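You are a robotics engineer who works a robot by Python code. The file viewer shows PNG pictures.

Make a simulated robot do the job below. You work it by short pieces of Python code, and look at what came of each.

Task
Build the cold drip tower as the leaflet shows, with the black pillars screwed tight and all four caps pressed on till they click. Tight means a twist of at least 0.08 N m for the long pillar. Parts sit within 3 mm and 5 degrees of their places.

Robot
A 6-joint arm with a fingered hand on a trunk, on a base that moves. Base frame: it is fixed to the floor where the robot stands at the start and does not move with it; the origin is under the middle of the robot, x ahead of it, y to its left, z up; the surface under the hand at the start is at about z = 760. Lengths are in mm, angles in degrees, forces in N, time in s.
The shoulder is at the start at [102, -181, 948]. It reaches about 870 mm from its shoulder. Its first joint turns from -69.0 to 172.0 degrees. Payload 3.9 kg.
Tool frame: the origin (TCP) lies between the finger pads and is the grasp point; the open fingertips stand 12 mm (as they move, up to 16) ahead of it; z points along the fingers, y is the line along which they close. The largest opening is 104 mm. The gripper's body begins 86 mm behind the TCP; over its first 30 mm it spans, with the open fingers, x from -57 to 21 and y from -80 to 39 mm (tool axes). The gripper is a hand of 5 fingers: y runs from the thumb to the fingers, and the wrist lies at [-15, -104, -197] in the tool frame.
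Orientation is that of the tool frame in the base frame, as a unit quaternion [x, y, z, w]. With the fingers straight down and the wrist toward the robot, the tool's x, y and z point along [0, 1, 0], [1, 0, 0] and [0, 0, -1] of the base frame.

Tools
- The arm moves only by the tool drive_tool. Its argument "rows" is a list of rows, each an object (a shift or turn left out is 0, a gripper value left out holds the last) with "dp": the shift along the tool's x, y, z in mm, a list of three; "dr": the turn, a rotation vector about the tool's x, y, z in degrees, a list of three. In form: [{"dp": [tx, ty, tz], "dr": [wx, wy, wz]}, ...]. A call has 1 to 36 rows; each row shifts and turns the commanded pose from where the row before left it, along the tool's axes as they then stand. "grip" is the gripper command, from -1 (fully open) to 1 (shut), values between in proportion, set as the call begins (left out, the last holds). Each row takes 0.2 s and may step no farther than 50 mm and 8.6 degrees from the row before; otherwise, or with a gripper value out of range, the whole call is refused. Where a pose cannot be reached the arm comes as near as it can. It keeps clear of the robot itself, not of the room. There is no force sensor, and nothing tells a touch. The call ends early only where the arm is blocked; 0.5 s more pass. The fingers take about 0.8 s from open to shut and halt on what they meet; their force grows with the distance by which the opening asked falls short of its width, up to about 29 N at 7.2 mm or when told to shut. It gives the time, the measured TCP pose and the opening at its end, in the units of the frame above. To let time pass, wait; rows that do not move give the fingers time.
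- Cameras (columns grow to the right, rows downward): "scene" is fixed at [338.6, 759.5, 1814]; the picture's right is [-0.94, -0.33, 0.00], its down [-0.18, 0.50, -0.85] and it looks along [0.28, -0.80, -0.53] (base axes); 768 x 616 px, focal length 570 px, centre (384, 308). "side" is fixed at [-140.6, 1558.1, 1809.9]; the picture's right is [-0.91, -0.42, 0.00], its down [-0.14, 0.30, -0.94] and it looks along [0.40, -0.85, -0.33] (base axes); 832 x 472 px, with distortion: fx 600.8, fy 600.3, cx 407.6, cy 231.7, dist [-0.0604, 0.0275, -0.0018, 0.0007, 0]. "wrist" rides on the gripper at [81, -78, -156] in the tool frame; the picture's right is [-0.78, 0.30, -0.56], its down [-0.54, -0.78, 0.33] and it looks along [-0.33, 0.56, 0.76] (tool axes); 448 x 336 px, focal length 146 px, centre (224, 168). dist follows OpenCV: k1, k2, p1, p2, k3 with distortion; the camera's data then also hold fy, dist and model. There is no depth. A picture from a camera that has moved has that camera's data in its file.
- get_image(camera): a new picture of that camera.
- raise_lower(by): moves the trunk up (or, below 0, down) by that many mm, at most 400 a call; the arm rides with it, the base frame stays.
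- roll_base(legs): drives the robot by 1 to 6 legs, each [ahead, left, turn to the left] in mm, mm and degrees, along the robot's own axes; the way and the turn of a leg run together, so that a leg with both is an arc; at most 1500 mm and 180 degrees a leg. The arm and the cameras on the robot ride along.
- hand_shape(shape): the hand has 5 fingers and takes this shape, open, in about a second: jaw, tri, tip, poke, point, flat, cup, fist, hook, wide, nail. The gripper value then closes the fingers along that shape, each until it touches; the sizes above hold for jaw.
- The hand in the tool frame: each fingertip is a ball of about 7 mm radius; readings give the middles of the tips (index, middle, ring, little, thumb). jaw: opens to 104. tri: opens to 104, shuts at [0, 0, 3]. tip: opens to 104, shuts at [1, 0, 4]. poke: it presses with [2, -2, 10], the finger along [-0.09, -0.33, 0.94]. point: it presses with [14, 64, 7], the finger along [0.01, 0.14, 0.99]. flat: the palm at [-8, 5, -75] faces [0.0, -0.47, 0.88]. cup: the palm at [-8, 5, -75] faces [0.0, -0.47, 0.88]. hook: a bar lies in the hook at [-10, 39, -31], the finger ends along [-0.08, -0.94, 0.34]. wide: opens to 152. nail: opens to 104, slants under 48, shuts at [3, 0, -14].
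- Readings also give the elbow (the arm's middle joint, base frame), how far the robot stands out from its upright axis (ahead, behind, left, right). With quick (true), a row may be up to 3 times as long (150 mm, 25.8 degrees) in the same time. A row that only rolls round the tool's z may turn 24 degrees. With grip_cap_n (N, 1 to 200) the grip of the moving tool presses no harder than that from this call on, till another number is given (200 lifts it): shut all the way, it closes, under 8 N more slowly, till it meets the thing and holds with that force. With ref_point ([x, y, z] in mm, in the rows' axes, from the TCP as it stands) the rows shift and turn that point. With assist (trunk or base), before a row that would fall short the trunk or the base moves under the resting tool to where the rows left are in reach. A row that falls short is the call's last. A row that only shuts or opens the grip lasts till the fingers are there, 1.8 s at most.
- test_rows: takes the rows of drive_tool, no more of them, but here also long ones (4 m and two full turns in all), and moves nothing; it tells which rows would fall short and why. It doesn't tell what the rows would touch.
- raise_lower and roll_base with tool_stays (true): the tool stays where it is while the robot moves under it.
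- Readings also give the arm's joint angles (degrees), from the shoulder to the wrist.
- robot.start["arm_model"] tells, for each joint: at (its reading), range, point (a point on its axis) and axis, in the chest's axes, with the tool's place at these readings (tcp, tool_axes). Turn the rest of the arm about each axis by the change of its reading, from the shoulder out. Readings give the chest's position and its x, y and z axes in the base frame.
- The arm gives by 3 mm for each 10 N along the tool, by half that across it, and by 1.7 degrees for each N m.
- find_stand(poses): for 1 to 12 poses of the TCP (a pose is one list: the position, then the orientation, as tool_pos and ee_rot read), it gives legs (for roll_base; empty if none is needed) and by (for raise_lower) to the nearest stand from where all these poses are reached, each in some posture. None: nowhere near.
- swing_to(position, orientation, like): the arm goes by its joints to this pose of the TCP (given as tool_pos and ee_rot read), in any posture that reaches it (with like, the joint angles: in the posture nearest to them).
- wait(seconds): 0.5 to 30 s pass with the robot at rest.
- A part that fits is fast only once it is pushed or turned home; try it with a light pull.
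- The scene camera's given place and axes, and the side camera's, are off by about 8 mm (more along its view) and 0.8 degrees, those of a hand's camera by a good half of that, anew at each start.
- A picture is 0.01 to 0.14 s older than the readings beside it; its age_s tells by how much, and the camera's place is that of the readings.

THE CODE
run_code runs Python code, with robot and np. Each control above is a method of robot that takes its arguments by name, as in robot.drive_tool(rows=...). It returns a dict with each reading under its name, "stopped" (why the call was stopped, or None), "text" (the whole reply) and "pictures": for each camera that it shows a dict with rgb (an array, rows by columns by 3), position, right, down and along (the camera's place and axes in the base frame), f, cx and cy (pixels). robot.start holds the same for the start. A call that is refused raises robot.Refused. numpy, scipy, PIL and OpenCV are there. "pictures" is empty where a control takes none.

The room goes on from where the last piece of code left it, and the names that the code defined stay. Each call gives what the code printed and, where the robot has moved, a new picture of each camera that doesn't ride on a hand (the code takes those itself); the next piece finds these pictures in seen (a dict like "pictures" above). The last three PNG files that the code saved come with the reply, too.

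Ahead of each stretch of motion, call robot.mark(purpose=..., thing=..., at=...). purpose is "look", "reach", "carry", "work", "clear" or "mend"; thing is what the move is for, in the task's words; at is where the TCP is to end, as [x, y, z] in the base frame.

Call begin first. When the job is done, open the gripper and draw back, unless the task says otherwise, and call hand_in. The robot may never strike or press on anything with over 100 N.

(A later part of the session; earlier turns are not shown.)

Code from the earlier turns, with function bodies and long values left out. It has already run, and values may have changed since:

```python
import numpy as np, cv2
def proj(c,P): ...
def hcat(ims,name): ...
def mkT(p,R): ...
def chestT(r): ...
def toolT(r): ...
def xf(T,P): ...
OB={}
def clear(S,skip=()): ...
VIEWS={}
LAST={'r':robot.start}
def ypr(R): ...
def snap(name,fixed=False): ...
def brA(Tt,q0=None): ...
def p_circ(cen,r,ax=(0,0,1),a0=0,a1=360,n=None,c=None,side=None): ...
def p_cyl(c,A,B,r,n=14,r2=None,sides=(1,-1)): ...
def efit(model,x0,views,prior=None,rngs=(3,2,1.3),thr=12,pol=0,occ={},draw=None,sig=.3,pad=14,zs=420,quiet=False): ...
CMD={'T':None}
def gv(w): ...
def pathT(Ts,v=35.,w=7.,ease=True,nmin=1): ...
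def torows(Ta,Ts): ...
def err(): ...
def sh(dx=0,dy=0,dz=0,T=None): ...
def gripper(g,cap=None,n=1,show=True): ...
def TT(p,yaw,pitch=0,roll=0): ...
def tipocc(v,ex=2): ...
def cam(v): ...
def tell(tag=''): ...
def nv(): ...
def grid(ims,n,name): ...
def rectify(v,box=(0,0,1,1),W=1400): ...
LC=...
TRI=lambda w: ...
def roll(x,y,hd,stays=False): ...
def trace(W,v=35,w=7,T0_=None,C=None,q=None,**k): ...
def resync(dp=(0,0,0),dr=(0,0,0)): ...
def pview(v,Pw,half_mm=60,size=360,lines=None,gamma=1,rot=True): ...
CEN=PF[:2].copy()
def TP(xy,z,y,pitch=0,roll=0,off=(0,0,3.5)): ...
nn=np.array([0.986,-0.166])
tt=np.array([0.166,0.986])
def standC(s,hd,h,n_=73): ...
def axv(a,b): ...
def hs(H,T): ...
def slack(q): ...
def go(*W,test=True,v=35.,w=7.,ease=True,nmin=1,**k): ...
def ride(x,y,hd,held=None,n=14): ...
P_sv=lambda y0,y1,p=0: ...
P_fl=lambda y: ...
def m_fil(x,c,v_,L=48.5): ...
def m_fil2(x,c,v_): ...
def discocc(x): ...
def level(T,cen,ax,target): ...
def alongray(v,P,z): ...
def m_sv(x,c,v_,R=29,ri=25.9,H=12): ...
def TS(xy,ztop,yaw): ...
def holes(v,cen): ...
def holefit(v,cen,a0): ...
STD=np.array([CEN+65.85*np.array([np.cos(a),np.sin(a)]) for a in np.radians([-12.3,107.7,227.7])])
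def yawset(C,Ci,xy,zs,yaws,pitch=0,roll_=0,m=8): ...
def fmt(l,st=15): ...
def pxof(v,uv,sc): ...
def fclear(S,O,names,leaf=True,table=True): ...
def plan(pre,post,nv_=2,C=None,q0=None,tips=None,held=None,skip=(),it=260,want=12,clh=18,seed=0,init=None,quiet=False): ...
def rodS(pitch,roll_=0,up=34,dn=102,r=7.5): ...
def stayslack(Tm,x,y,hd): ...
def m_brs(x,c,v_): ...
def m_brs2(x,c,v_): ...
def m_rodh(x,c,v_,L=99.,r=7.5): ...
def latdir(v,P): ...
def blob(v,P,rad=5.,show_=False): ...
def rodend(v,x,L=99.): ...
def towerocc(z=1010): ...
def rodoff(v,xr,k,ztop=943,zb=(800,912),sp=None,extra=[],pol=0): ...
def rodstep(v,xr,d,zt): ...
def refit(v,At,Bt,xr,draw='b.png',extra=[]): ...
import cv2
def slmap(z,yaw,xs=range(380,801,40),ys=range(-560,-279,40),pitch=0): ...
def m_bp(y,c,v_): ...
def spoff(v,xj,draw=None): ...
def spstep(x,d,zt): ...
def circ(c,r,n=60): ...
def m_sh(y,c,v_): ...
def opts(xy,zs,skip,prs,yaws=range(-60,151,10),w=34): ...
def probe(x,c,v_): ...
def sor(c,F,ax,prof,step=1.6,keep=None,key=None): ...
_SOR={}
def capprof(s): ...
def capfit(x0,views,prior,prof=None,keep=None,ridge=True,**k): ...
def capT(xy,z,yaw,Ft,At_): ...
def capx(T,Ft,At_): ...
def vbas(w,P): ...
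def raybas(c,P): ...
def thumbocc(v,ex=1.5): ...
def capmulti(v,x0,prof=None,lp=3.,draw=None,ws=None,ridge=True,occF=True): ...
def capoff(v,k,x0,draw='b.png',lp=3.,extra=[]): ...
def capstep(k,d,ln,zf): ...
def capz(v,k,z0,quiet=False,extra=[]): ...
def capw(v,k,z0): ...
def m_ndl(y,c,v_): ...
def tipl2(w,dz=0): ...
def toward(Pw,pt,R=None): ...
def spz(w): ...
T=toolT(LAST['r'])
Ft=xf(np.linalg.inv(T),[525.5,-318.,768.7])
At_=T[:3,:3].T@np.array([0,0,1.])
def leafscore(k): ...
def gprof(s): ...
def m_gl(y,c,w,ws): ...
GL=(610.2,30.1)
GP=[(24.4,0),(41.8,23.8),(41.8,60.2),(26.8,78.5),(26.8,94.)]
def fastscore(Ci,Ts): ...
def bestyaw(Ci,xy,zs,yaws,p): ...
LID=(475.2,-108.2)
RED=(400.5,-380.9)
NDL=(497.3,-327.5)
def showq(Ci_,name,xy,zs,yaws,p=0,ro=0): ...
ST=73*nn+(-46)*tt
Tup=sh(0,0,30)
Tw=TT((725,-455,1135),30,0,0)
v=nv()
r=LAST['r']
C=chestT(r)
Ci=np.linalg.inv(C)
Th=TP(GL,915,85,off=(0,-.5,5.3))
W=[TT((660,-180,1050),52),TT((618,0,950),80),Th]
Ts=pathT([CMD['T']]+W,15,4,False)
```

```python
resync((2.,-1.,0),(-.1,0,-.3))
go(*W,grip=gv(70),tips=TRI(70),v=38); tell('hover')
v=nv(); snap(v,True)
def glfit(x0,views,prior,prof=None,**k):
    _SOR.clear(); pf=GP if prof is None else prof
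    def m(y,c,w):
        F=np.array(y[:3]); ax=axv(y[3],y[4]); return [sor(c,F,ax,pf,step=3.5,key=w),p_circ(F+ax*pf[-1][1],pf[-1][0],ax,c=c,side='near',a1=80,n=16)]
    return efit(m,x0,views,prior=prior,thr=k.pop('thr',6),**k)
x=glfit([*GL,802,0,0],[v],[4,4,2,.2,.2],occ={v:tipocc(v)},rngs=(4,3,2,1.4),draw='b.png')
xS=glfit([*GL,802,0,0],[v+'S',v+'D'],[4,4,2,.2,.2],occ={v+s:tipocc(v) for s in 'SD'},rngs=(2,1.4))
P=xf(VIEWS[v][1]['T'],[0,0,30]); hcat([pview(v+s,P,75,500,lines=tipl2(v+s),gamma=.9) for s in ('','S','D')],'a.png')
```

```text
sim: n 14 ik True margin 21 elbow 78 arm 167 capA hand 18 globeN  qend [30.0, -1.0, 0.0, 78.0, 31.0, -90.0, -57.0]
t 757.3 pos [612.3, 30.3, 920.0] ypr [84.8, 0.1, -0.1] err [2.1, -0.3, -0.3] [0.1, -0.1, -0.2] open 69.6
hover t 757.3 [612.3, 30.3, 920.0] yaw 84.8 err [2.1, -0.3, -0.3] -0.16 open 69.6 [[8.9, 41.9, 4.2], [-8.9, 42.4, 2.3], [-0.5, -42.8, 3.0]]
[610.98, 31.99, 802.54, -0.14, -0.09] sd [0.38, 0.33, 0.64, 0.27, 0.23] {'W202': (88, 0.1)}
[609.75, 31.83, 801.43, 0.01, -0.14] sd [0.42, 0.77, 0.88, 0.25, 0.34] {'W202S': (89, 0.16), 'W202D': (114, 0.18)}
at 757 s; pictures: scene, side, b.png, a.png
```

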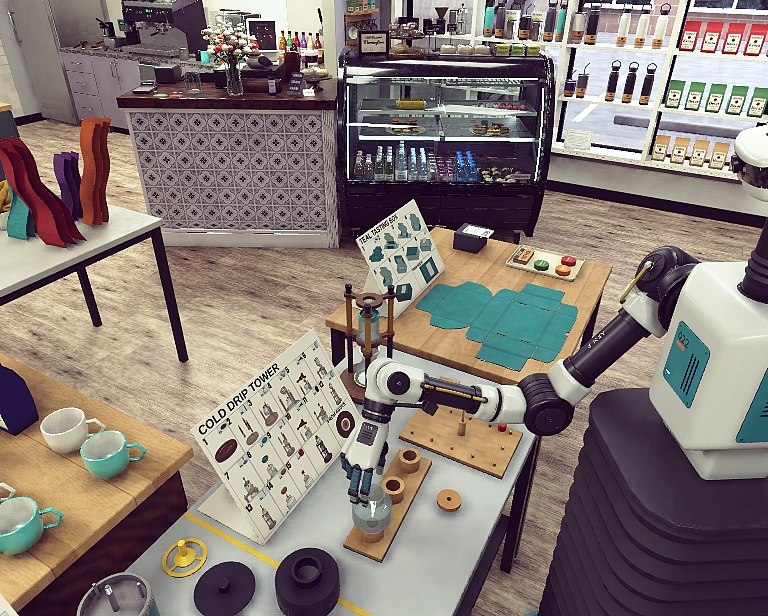

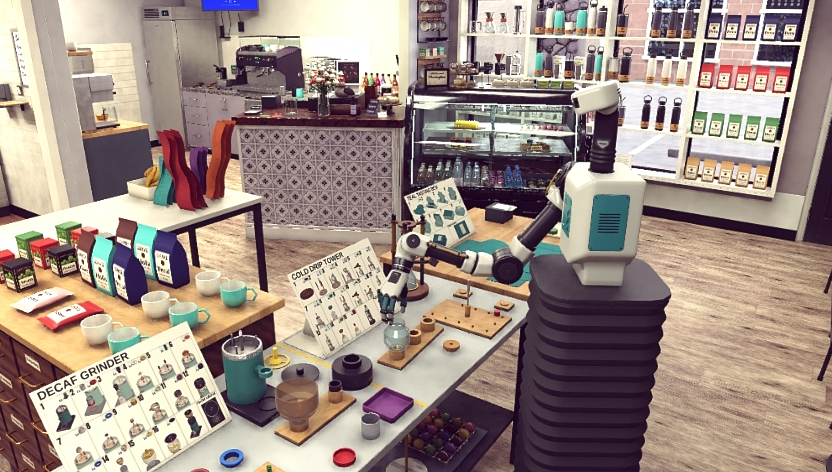

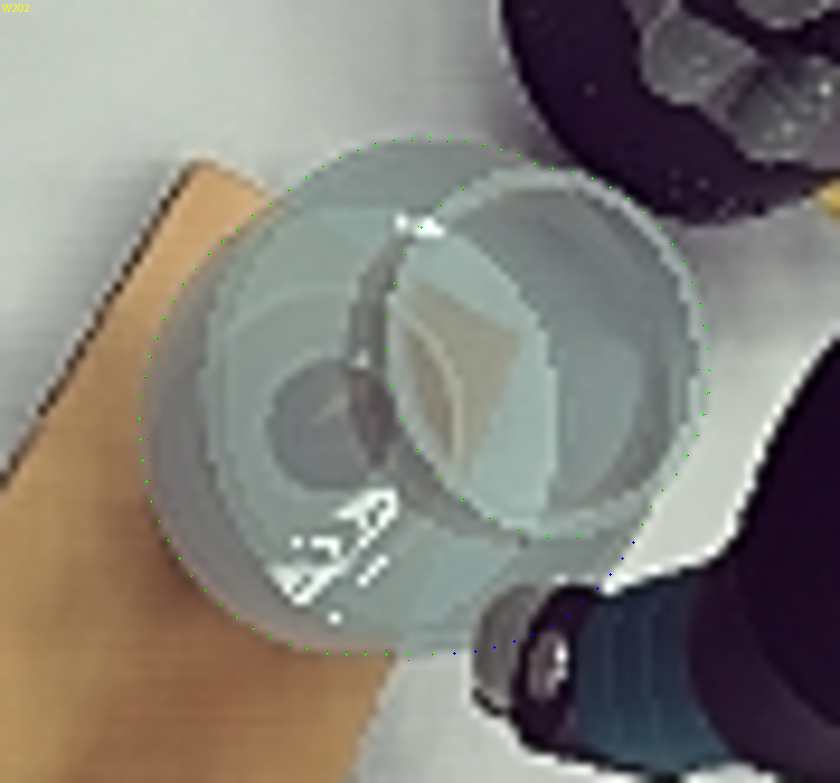

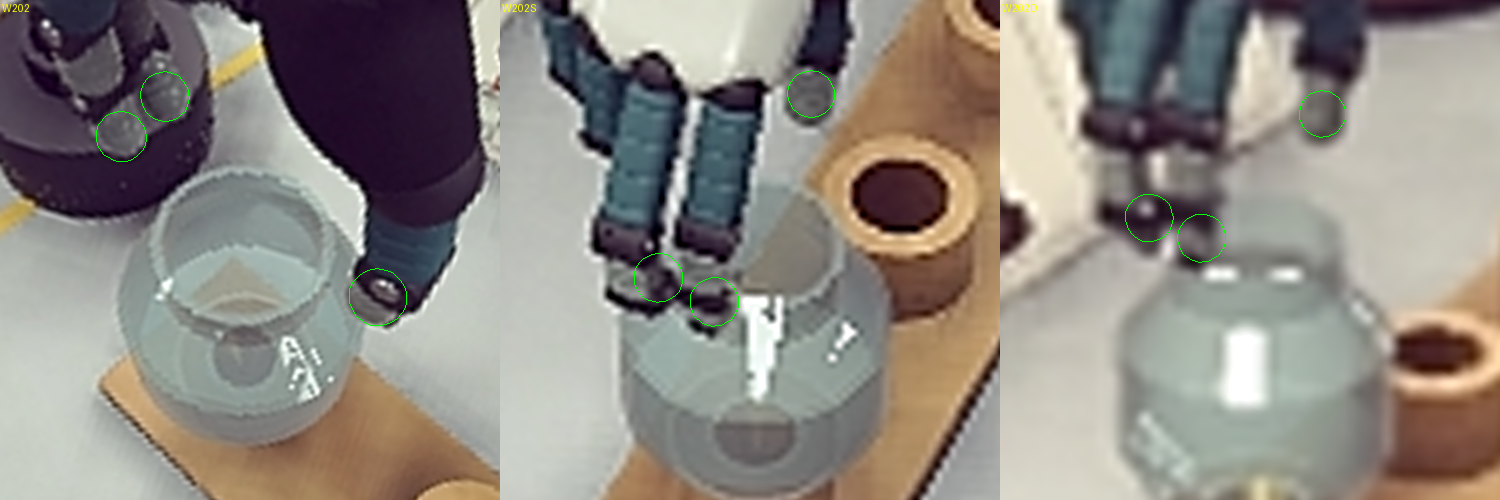

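```python
Tg=toward(x[:3]+[0,0,86.5],[0,.3,5.3]); print(Tg[:3,3].round(1))
go(Tg,skip=('globe','globeN'),v=15); tell('down')
v=nv(); snap(v); x=glfit(x,[v],[3,3,2,.2,.2],occ={v:tipocc(v)},rngs=(3,2,1.4)); p=xf(np.linalg.inv(toolT(LAST['r'])),x[:3]+[0,0,86.5]); print('neck in tool',p.round(1))
assert abs(p[0])<2.2 and abs(p[1]-.3)<2.2 and abs(p[2]-5.3)<2.5
gripper(1,14,show=False); tell('grip')
v=nv(); snap(v,True); x=glfit(x,[v],[2,2,1.5,3,3],occ={v:tipocc(v)},rngs=(3,2,1.4),draw='b.png'); T=toolT(LAST['r'])
Ft=xf(np.linalg.inv(T),x[:3]); At_=T[:3,:3].T@axv(x[3],x[4]); print('foot in tool',Ft.round(1),'axis',np.degrees(At_[:2]).round(1))
P=xf(VIEWS[v][1]['T'],[0,0,40]); hcat([pview(v+s,P,75,500,gamma=.9) for s in ('','S','D')],'a.png')
```

```text
[608.9  32.  894.6]
sim: n 3 ik True margin 22 elbow 75 arm 155 globeN hand 92 cylh  qend [30.0, -1.0, 0.0, 75.0, 31.0, -86.0, -59.0]
t 758.3 pos [612.2, 33.4, 894.6] ypr [84.8, 0.1, 0.0] err [3.3, 1.4, -0.0] [0.1, -0.0, -0.2] open 69.6
down t 758.3 [612.2, 33.4, 894.6] yaw 84.8 err [3.3, 1.4, -0.0] -0.16 open 69.6 [[8.9, 41.9, 4.2], [-8.9, 42.4, 2.3], [-0.5, -42.8, 3.0]]
[610.12, 31.08, 801.73, -0.14, -0.11] sd [0.33, 0.34, 0.63, 0.23, 0.21] {'W203': (77, 0.1)}
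neck in tool [ 1.9 -2.5  6.4]
Traceback (most recent call last):
  File "code287", line 4, in <module>
    assert abs(p[0])<2.2 and abs(p[1]-.3)<2.2 and abs(p[2]-5.3)<2.5
           ^^^^^^^^^^^^^^^^^^^^^^^^^^^^^^^^^^^^^^^^^^^^^^^^^^^^^^^^
AssertionError
at 758 s; pictures: scene, side
```

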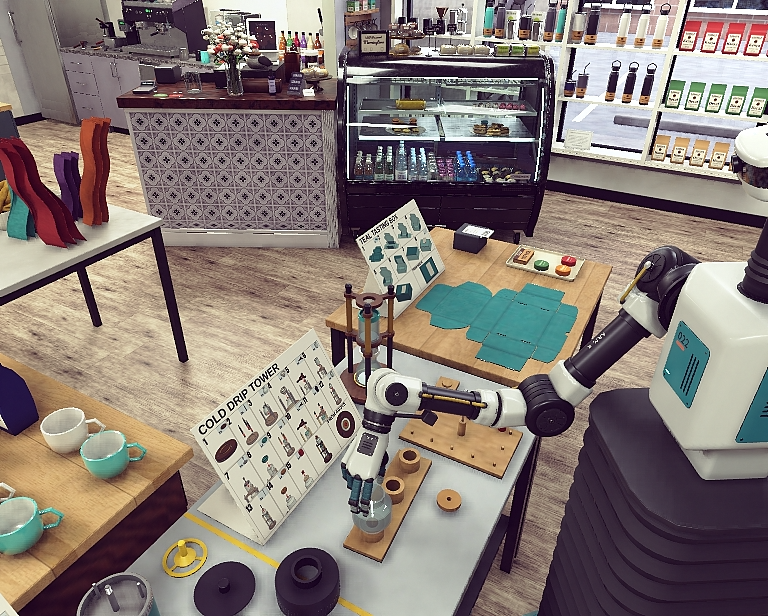

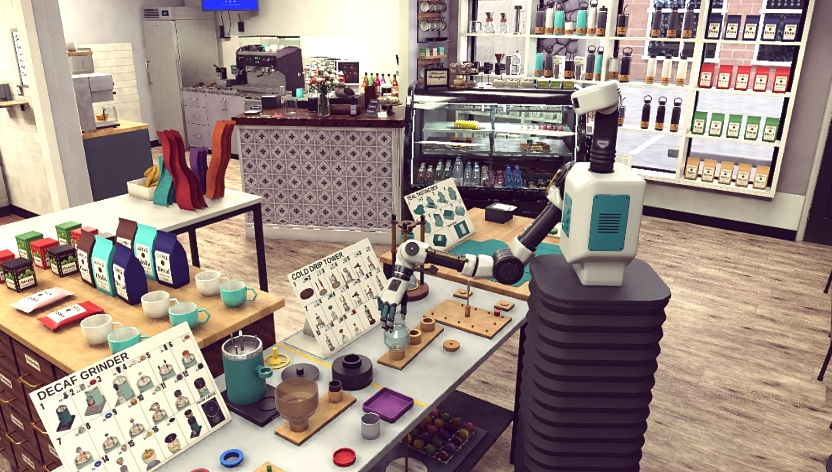

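```python
go(CMD['T']@mkT(np.array([1.7,-2.4,.9]),np.eye(3)),grip=gv(62),check=False,test=False); gripper(1,14,show=False); tell('grip')
v=nv(); snap(v,True); x=glfit(x,[v],[2,2,1.5,3,3],occ={v:tipocc(v)},rngs=(3,2,1.4),draw='b.png'); T=toolT(LAST['r'])
Ft=xf(np.linalg.inv(T),x[:3]); At_=T[:3,:3].T@axv(x[3],x[4]); print('foot in tool',Ft.round(1),'axis',np.degrees(At_[:2]).round(1))
P=xf(VIEWS[v][1]['T'],[0,0,40]); hcat([pview(v+s,P,75,500,gamma=.9) for s in ('','S','D')],'a.png')
```

```text
t 759.0 pos [609.3, 29.6, 893.8] ypr [85.0, 0.1, 0.0] err [2.3, -0.1, 0.1] [0.1, -0.0, -0.0] open 59.8
grip t 760.2 [609.4, 29.6, 893.6] yaw 85.0 err [2.4, -0.1, -0.1] -0.04 open 47.4 [[9.1, 31.0, 3.7], [-8.2, 31.5, 3.6], [0.3, -31.6, 3.1]]
[611.52, 31.76, 801.62, 0.04, -0.25] sd [0.45, 0.41, 0.83, 0.34, 0.4] {'W204': (70, 0.1)}
foot in tool [-1.9  2.2 92. ] axis [-0.1 -0.1]
at 760 s; pictures: scene, side, b.png, a.png
```

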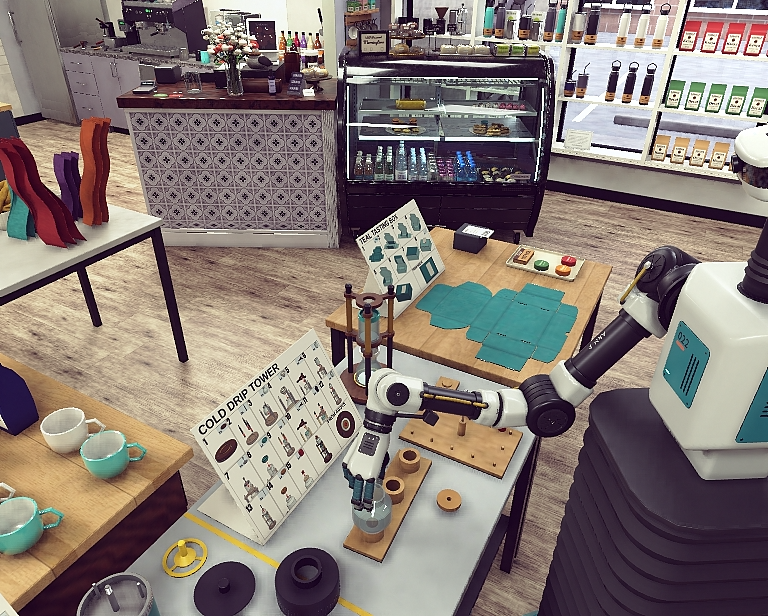

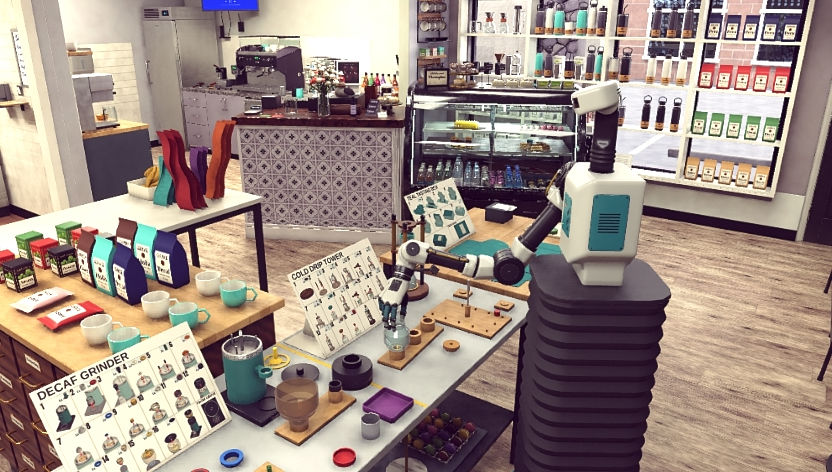

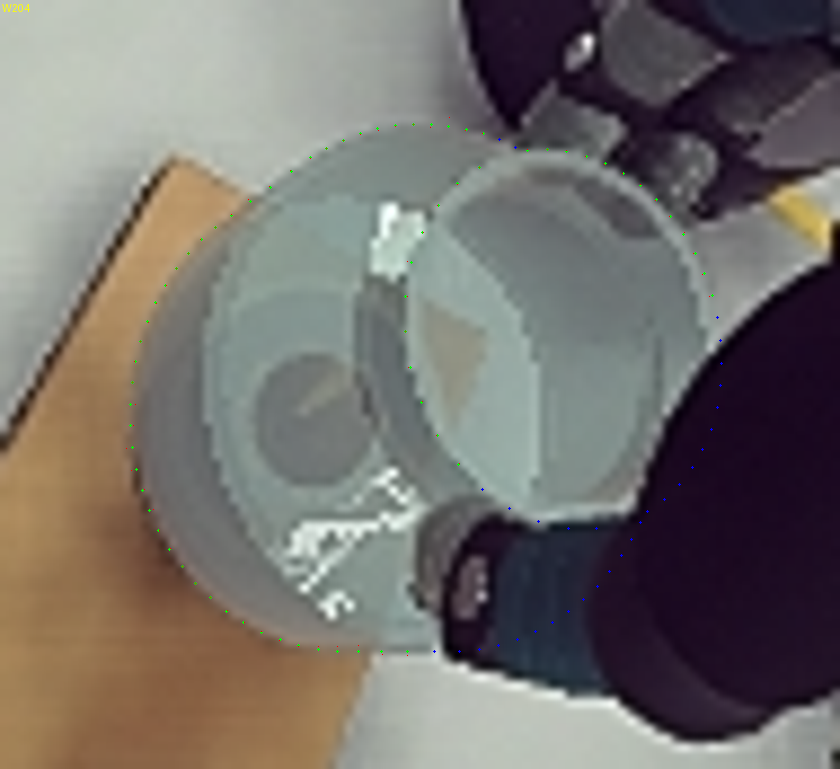

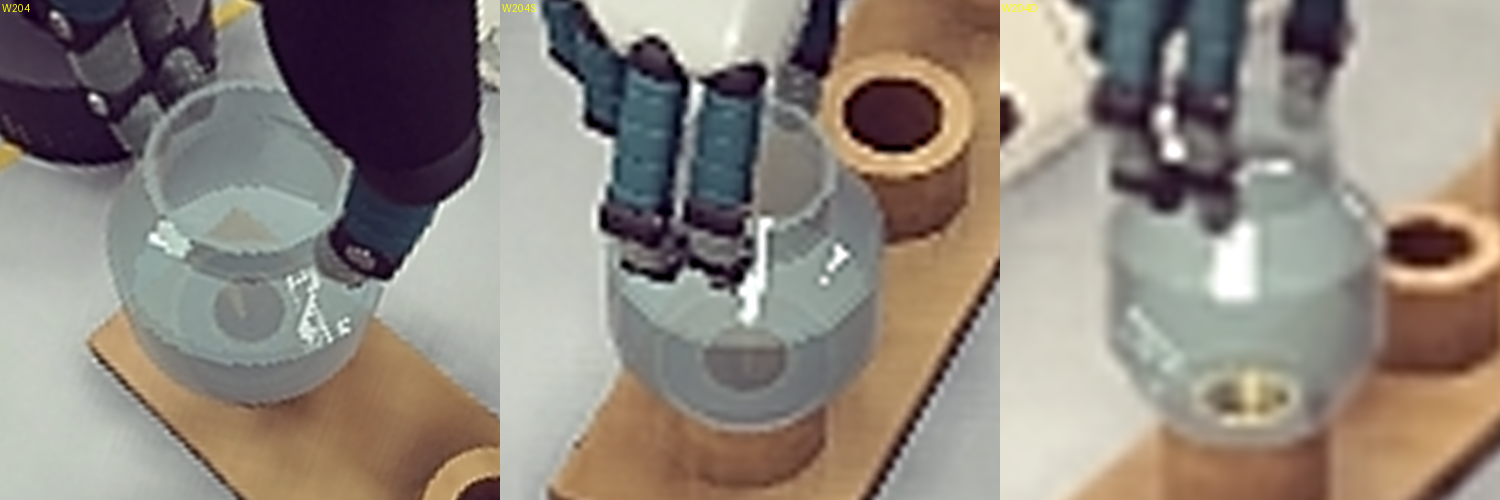

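```python
import datetime, inspect
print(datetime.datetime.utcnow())
print(LAST['r']['tool_pos'], LAST['r'].get('opening'), ypr(CMD['T']))
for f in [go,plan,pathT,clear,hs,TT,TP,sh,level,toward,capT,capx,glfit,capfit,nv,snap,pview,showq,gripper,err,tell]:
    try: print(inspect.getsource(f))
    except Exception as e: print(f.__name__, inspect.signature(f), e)
print(OB)
```

```text
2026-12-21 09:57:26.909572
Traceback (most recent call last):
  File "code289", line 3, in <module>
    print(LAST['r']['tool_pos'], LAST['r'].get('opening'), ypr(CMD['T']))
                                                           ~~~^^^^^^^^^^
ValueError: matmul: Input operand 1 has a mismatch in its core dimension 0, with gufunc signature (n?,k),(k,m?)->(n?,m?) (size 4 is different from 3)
at 760 s; pictures: none, as the robot has not moved
```

```python
print(LAST['r']['tool_pos'], LAST['r'].get('opening'), ypr(CMD['T'][:3,:3]))
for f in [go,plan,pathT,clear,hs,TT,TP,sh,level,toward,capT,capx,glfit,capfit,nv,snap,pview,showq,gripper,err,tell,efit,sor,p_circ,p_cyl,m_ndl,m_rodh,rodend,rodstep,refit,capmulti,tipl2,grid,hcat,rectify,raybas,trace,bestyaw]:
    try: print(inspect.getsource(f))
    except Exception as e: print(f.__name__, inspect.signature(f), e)
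print(OB)
```

```text
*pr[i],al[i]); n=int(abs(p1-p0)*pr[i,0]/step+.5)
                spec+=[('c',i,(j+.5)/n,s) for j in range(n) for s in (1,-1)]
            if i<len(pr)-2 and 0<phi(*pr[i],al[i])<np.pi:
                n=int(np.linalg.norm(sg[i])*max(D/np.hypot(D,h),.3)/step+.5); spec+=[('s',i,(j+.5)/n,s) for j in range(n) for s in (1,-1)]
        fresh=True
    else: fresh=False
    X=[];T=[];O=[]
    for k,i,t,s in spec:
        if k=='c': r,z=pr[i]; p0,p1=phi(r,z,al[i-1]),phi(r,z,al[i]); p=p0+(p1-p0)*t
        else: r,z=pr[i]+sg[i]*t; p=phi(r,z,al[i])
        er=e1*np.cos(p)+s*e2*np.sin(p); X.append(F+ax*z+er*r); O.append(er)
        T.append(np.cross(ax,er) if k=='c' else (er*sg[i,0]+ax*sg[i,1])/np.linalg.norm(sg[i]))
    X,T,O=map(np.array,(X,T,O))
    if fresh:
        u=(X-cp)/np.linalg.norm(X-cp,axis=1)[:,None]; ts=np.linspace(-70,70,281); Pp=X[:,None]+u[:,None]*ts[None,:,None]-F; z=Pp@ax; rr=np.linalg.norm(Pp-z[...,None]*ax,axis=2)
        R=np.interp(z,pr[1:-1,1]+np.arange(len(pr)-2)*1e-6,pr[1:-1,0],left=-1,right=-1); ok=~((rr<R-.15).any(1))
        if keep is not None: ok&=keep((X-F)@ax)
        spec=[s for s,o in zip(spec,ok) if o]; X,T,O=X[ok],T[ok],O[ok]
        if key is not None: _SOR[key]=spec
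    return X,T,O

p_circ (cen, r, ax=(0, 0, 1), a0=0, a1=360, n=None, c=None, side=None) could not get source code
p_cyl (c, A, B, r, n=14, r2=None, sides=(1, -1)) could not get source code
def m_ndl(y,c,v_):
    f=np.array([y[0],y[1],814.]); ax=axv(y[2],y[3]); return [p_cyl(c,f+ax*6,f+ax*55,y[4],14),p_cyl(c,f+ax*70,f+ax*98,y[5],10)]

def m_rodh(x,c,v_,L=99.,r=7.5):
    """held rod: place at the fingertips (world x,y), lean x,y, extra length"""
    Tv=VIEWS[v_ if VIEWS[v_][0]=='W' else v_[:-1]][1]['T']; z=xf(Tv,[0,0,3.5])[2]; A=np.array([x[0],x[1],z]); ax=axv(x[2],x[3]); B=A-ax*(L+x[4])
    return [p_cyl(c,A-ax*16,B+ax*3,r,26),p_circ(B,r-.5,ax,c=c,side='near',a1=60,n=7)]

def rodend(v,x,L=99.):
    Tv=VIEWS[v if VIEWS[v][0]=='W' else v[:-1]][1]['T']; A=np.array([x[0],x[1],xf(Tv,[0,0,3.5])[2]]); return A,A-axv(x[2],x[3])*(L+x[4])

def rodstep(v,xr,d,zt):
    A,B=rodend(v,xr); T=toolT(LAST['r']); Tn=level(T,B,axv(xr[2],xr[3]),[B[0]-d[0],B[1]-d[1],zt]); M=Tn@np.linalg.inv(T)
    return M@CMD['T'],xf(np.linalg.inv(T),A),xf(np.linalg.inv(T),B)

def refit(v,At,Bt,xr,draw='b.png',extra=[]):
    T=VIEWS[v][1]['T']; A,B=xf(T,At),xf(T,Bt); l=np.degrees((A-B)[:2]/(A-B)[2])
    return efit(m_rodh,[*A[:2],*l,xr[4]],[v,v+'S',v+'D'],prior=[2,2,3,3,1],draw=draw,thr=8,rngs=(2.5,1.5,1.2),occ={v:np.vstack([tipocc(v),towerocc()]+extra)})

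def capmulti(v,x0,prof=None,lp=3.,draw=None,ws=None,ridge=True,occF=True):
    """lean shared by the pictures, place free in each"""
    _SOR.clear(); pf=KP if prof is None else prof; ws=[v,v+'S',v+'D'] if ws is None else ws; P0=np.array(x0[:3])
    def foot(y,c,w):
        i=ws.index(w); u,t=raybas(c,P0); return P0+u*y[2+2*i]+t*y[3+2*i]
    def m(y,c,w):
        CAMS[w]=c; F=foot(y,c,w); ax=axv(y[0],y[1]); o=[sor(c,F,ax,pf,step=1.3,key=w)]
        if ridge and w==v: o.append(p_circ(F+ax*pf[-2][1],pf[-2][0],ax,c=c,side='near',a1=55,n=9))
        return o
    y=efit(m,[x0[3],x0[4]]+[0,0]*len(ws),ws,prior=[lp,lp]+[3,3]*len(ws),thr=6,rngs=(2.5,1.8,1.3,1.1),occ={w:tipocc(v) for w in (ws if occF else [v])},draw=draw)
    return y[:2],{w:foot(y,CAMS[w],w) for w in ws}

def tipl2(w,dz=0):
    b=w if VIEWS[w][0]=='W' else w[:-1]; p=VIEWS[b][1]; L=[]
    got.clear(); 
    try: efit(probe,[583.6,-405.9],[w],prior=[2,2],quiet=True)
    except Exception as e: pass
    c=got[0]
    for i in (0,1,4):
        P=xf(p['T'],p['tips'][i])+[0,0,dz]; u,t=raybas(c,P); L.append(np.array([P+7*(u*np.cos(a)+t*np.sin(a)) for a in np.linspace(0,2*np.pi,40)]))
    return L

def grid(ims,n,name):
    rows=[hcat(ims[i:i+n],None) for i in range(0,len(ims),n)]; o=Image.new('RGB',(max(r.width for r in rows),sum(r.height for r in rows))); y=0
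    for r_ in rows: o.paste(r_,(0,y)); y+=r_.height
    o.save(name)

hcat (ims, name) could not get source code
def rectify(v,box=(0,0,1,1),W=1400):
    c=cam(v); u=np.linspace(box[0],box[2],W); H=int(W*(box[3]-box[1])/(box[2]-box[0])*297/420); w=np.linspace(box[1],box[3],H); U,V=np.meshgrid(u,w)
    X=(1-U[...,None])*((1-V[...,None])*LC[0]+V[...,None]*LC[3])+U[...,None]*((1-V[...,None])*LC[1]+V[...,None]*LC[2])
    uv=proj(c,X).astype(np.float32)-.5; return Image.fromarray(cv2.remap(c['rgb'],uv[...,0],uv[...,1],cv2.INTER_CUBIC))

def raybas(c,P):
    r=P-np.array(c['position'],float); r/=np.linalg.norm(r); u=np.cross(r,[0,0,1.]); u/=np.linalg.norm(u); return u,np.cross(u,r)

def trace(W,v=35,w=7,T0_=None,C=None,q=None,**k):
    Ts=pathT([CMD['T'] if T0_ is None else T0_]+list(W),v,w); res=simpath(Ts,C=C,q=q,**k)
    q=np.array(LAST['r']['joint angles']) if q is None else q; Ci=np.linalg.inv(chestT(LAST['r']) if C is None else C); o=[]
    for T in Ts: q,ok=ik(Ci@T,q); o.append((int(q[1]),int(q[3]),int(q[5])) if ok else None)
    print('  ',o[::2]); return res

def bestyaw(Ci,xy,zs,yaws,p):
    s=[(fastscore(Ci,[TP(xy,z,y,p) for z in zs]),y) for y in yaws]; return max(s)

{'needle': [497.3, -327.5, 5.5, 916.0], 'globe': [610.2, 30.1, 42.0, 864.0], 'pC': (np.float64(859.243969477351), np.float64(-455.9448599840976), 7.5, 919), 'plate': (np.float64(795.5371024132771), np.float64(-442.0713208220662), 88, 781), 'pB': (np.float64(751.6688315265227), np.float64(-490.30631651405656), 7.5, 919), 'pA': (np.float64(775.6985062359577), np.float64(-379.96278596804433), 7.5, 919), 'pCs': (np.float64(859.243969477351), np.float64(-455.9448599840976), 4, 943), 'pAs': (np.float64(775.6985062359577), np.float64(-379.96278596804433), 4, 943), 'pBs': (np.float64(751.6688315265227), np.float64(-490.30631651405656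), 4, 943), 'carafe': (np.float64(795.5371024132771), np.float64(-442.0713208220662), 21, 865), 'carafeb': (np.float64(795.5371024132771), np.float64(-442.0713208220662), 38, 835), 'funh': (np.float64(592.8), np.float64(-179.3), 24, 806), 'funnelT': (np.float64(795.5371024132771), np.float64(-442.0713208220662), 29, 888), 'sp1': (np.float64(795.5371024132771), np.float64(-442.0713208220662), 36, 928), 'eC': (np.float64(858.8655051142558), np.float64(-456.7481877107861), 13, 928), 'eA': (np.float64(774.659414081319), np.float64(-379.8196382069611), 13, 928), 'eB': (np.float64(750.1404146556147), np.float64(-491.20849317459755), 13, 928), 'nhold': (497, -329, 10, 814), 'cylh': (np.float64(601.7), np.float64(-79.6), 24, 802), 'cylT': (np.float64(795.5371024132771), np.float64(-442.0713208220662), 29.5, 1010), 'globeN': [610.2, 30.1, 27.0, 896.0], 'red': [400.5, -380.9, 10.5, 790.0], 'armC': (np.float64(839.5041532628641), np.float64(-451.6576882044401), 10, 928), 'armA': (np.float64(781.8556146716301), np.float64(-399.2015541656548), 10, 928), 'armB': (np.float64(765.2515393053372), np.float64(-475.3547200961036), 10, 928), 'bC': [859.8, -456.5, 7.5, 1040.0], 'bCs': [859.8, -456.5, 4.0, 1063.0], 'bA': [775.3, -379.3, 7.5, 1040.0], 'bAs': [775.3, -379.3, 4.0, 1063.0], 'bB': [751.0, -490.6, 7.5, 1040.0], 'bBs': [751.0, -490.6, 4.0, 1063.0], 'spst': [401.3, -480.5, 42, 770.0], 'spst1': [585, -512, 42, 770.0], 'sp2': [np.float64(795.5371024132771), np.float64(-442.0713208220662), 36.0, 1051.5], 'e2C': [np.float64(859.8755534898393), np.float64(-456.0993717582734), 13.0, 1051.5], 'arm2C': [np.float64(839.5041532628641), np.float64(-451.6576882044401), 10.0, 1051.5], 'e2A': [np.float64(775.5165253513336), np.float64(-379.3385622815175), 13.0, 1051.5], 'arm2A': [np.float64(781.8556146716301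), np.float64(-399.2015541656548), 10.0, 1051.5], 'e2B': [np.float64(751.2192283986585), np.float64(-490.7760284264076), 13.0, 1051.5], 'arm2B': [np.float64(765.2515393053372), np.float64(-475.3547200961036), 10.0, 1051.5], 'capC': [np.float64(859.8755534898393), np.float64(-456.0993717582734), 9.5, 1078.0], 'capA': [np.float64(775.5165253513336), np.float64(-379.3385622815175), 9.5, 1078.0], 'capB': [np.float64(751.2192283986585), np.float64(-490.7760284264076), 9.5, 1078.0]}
at 760 s; pictures: none, as the robot has not moved
```

```python
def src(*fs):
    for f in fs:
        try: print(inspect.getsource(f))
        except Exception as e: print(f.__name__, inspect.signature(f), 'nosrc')
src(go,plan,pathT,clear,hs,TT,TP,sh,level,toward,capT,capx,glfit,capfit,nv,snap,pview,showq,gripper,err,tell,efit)
```

```text
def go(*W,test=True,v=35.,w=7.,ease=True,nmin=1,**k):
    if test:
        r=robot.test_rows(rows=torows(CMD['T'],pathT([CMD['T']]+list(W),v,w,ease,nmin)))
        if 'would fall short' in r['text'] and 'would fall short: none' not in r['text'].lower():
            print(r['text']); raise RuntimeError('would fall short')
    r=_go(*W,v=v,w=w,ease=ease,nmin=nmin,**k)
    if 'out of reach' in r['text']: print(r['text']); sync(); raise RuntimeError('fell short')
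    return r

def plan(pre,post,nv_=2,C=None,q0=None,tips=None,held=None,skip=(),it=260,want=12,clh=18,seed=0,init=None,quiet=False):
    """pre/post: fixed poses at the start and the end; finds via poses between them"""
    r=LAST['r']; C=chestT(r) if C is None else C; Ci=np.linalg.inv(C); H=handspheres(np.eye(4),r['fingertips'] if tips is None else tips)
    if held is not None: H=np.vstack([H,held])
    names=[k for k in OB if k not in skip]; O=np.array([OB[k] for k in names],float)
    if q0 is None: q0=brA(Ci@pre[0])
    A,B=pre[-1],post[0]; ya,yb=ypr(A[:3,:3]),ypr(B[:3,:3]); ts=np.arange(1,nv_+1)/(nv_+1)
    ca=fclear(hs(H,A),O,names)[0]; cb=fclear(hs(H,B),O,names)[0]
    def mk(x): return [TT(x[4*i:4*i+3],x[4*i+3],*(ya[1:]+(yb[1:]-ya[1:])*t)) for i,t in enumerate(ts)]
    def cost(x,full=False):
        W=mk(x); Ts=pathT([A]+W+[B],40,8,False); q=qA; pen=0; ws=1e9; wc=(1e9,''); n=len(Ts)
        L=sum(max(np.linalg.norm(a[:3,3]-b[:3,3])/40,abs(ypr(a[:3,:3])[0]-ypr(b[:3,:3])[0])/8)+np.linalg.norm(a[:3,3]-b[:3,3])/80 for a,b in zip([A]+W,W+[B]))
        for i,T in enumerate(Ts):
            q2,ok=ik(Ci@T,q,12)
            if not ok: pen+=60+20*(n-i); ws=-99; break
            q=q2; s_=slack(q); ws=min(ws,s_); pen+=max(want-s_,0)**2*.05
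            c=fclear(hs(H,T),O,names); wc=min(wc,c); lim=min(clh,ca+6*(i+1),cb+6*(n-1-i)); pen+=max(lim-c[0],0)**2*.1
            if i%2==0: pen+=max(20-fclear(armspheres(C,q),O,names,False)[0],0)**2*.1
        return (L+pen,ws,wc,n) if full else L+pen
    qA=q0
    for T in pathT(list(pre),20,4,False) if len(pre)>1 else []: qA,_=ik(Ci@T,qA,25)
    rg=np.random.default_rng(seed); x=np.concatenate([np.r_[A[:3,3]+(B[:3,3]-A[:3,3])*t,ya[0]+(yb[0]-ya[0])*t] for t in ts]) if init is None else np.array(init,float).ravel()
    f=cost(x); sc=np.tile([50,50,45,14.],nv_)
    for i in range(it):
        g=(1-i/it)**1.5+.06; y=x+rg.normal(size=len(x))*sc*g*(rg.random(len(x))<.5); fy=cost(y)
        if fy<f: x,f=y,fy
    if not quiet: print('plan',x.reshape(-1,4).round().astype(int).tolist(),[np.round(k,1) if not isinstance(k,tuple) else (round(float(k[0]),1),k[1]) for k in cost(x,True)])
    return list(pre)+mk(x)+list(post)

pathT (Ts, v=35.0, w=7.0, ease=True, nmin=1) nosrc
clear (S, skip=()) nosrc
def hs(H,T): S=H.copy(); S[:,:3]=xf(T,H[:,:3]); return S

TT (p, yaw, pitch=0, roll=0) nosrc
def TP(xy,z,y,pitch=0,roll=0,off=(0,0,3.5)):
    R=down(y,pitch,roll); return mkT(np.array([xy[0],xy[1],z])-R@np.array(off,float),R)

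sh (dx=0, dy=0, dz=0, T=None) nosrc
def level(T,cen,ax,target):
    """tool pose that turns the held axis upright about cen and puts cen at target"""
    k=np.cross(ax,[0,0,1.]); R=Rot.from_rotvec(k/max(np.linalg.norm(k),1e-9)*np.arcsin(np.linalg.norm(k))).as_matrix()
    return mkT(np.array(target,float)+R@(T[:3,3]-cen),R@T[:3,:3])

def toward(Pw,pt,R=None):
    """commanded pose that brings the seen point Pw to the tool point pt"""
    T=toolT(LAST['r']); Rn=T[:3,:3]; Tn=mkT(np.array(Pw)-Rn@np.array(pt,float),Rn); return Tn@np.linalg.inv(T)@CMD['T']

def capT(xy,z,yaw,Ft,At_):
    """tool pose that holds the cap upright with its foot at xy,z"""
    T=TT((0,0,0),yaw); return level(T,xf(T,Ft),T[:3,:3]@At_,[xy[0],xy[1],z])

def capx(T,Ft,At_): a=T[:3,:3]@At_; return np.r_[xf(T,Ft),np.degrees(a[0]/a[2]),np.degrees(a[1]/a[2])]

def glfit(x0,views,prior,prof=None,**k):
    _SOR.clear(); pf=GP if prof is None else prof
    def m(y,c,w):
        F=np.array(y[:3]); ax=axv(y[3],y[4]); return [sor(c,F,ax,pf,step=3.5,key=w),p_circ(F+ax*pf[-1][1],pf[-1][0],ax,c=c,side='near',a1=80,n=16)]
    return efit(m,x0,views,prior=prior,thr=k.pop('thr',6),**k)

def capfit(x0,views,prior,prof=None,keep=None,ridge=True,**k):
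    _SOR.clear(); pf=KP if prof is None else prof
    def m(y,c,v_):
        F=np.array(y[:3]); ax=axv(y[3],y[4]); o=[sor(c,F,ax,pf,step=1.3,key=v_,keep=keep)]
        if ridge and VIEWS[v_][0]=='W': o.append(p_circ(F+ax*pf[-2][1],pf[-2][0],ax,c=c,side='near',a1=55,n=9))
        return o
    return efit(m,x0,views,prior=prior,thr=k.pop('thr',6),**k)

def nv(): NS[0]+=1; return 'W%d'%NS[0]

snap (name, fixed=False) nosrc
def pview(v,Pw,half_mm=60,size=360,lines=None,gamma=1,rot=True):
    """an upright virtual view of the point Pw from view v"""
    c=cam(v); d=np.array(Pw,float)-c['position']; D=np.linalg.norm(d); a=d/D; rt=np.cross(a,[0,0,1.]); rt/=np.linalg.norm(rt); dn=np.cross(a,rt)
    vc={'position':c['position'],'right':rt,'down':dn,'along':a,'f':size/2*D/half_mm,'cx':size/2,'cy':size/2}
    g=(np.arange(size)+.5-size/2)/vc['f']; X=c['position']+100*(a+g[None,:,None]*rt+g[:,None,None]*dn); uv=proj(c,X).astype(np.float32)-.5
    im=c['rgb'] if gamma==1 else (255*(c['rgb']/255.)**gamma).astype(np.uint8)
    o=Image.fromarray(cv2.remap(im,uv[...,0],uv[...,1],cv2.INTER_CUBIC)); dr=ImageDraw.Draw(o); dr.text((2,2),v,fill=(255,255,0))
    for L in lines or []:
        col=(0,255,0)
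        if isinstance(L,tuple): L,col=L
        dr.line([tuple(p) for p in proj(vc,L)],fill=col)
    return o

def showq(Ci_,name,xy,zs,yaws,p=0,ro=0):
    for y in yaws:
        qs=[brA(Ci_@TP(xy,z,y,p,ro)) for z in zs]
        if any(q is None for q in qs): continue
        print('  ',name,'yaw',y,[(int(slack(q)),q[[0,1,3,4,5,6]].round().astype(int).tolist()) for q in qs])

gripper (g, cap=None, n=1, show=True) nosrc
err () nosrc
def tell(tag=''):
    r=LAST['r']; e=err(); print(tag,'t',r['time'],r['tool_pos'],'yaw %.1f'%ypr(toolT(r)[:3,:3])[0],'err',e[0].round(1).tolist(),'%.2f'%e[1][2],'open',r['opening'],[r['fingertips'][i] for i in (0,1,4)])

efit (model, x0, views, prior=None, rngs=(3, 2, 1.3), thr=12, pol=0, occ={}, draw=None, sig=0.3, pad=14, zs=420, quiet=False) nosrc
at 760 s; pictures: none, as the robot has not moved
```

```python
cands=[]
for k in VIEWS:
    if VIEWS[k][0]=='W':
        try:
            c=cam(k); uv=proj(c,np.array(LC)); 
            ins=((uv[:,0]>0)&(uv[:,0]<448)&(uv[:,1]>0)&(uv[:,1]<336)).sum()
            if ins>=3: cands.append((float(cv2.contourArea(uv.astype(np.float32))),k,int(ins)))
        except Exception as e: pass
cands.sort(reverse=True); print(cands[:8])
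rectify(cands[0][1]).save('a.png')
rectify('S').save('b.png')
```

```text
[(32630.30918773997, 'W96', 3), (31796.54910921614, 'W87', 3), (30452.775266495133, 'W94', 3), (30055.032350396126, 'W113', 3), (26125.122060612426, 'W95', 3), (26031.603942709044, 'W86', 4), (24780.664792567288, 'W112', 4), (22477.412634469976, 'W111', 4)]
at 760 s; pictures: a.png, b.png
```

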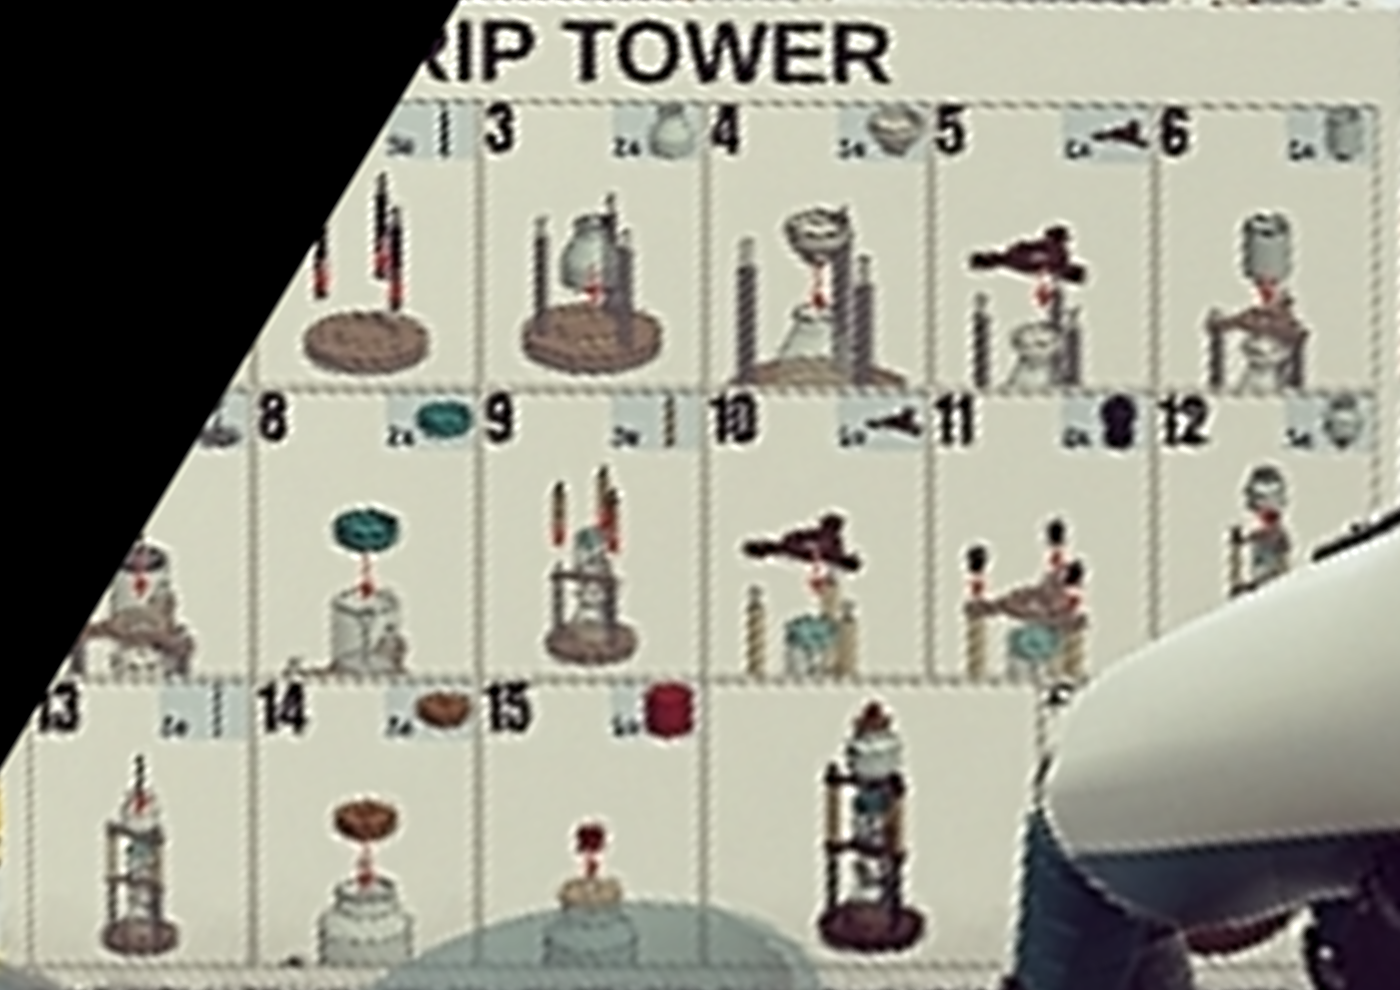

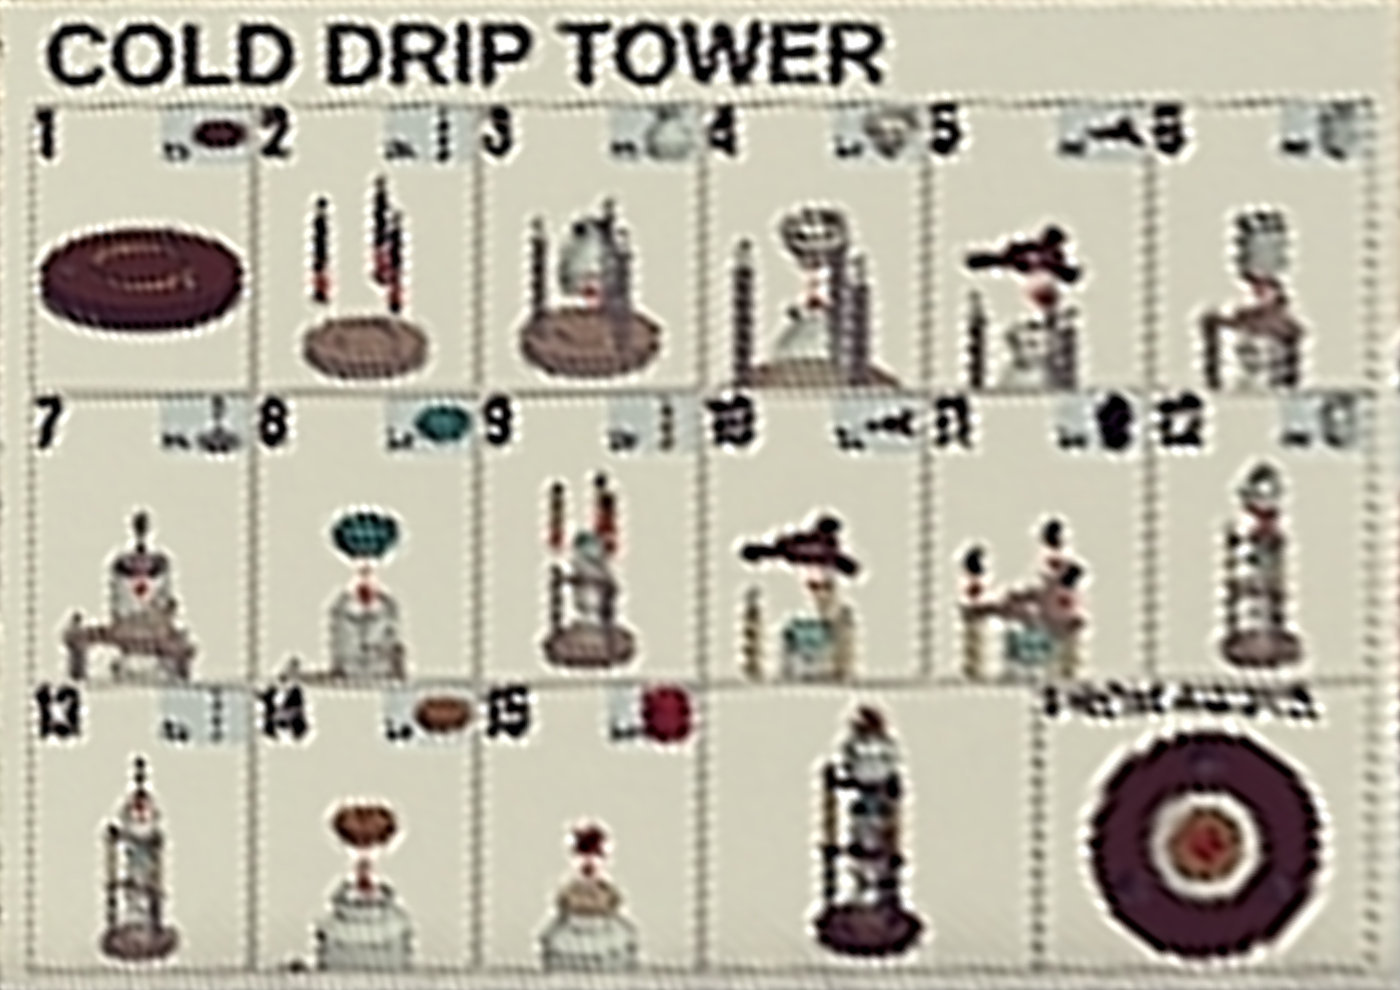

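```python
print(Ft,At_,x)
robot.mark(purpose='carry',thing='globe',at=[795,-442,1143])
OB.pop('globe'); OB.pop('globeN'); OB['globeh']=[610.2,30.1,24,802]
go(sh(0,0,12),sh(0,0,60),v=16,check=False)
tell()
v=nv(); snap(v,True); print(v)
T=toolT(LAST['r']); x0=capx(T,Ft,At_); print(x0)
P=x0[:3]+[0,0,25]
grid([pview(w,P,85,500) for w in (v,v+'S',v+'D')],3,'a.png')
```

```text
[-1.9  2.2 92. ] [-0. -0. -1.] [611.5  31.8 801.6   0.   -0.3]
t 761.6 pos [609.1, 31.1, 954.0] ypr [84.7, 0.2, -0.1] err [2.1, 1.4, 0.3] [0.2, -0.1, -0.3] open 46.0
 t 761.6 [609.1, 31.1, 954.0] yaw 84.7 err [2.1, 1.4, 0.3] -0.27 open 46.0 [[9.3, 29.6, 3.1], [-8.2, 30.8, 4.2], [0.3, -31.6, 3.1]]
W205
[611.4  33.4 862.   -0.1  -0.4]
at 762 s; pictures: scene, side, a.png
```

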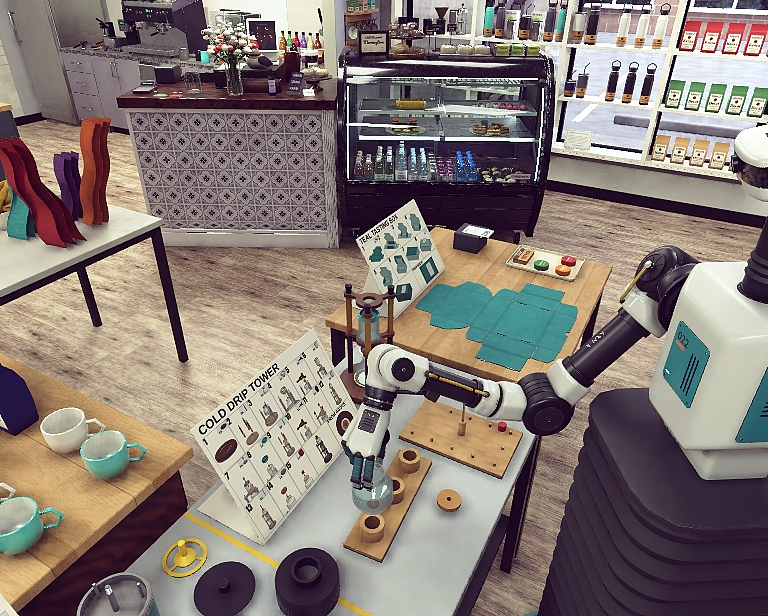

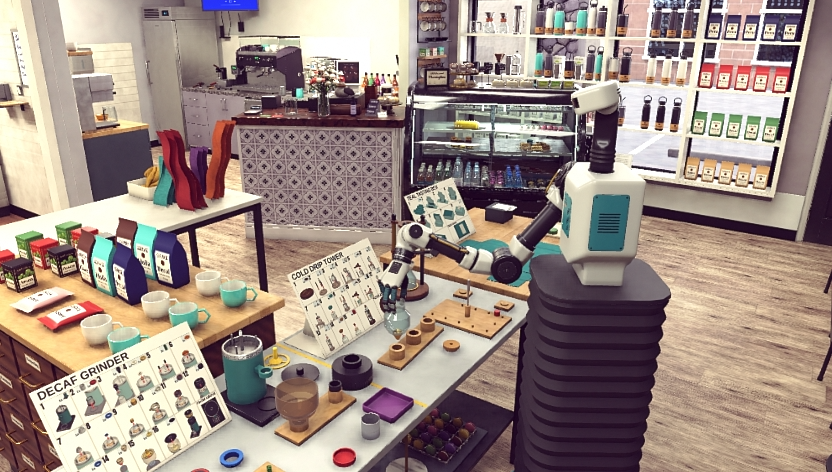

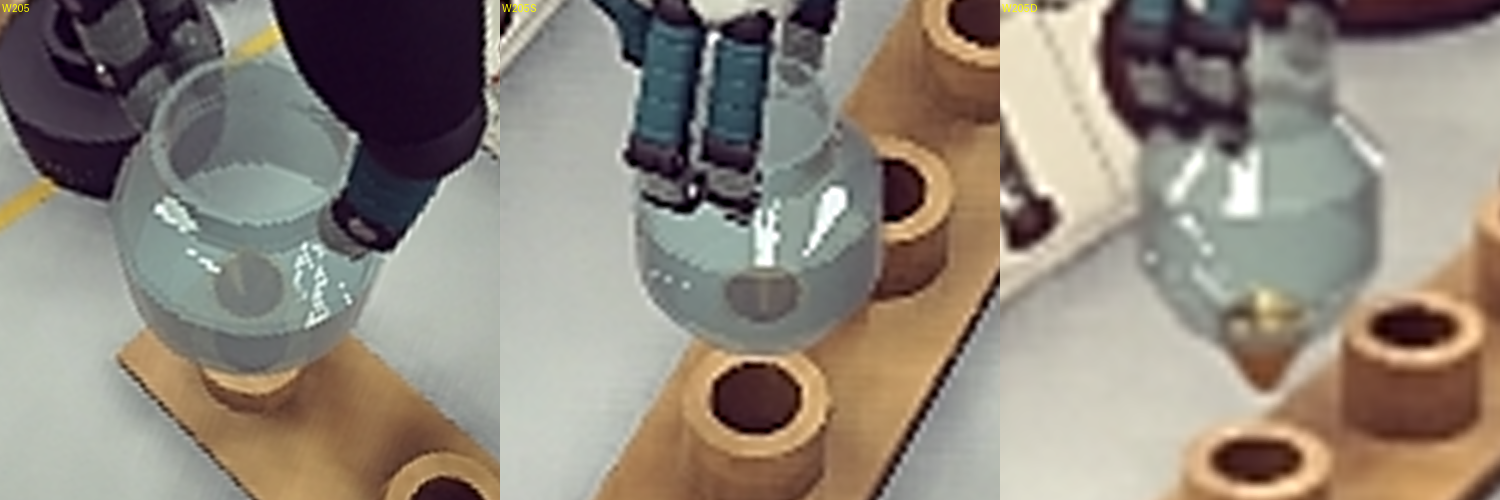

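```python
x=glfit(x0,[v,v+'S',v+'D'],[2,2,2,2,2],draw='b.png',occ={w:tipocc(v) for w in (v,v+'S',v+'D')})
print(x)
F=x[:3]; L=[np.array([F+[0,0,-k]+np.array([20,0,0]),F+[0,0,-k]-np.array([20,0,0])]) for k in (0,10,20,30)]
u,t=raybas(cam(v+'D'),F); L=[np.array([F+[0,0,-k]+15*u,F+[0,0,-k]-15*u]) for k in (0,10,20,30)]
grid([pview(v+'D',F+[0,0,-5],35,500,lines=L),pview(v+'D',F+[0,0,-5],35,500),pview(v,F+[0,0,5],35,500)],3,'a.png')
```

```text
[607.92, 31.8, 860.94, 2.02, -0.1] sd [0.4, 0.36, 0.31, 0.34, 0.34] {'W205': (72, 0.28), 'W205S': (78, 0.37), 'W205D': (97, 0.3)}
[607.9  31.8 860.9   2.   -0.1]
at 762 s; pictures: b.png, a.png
```

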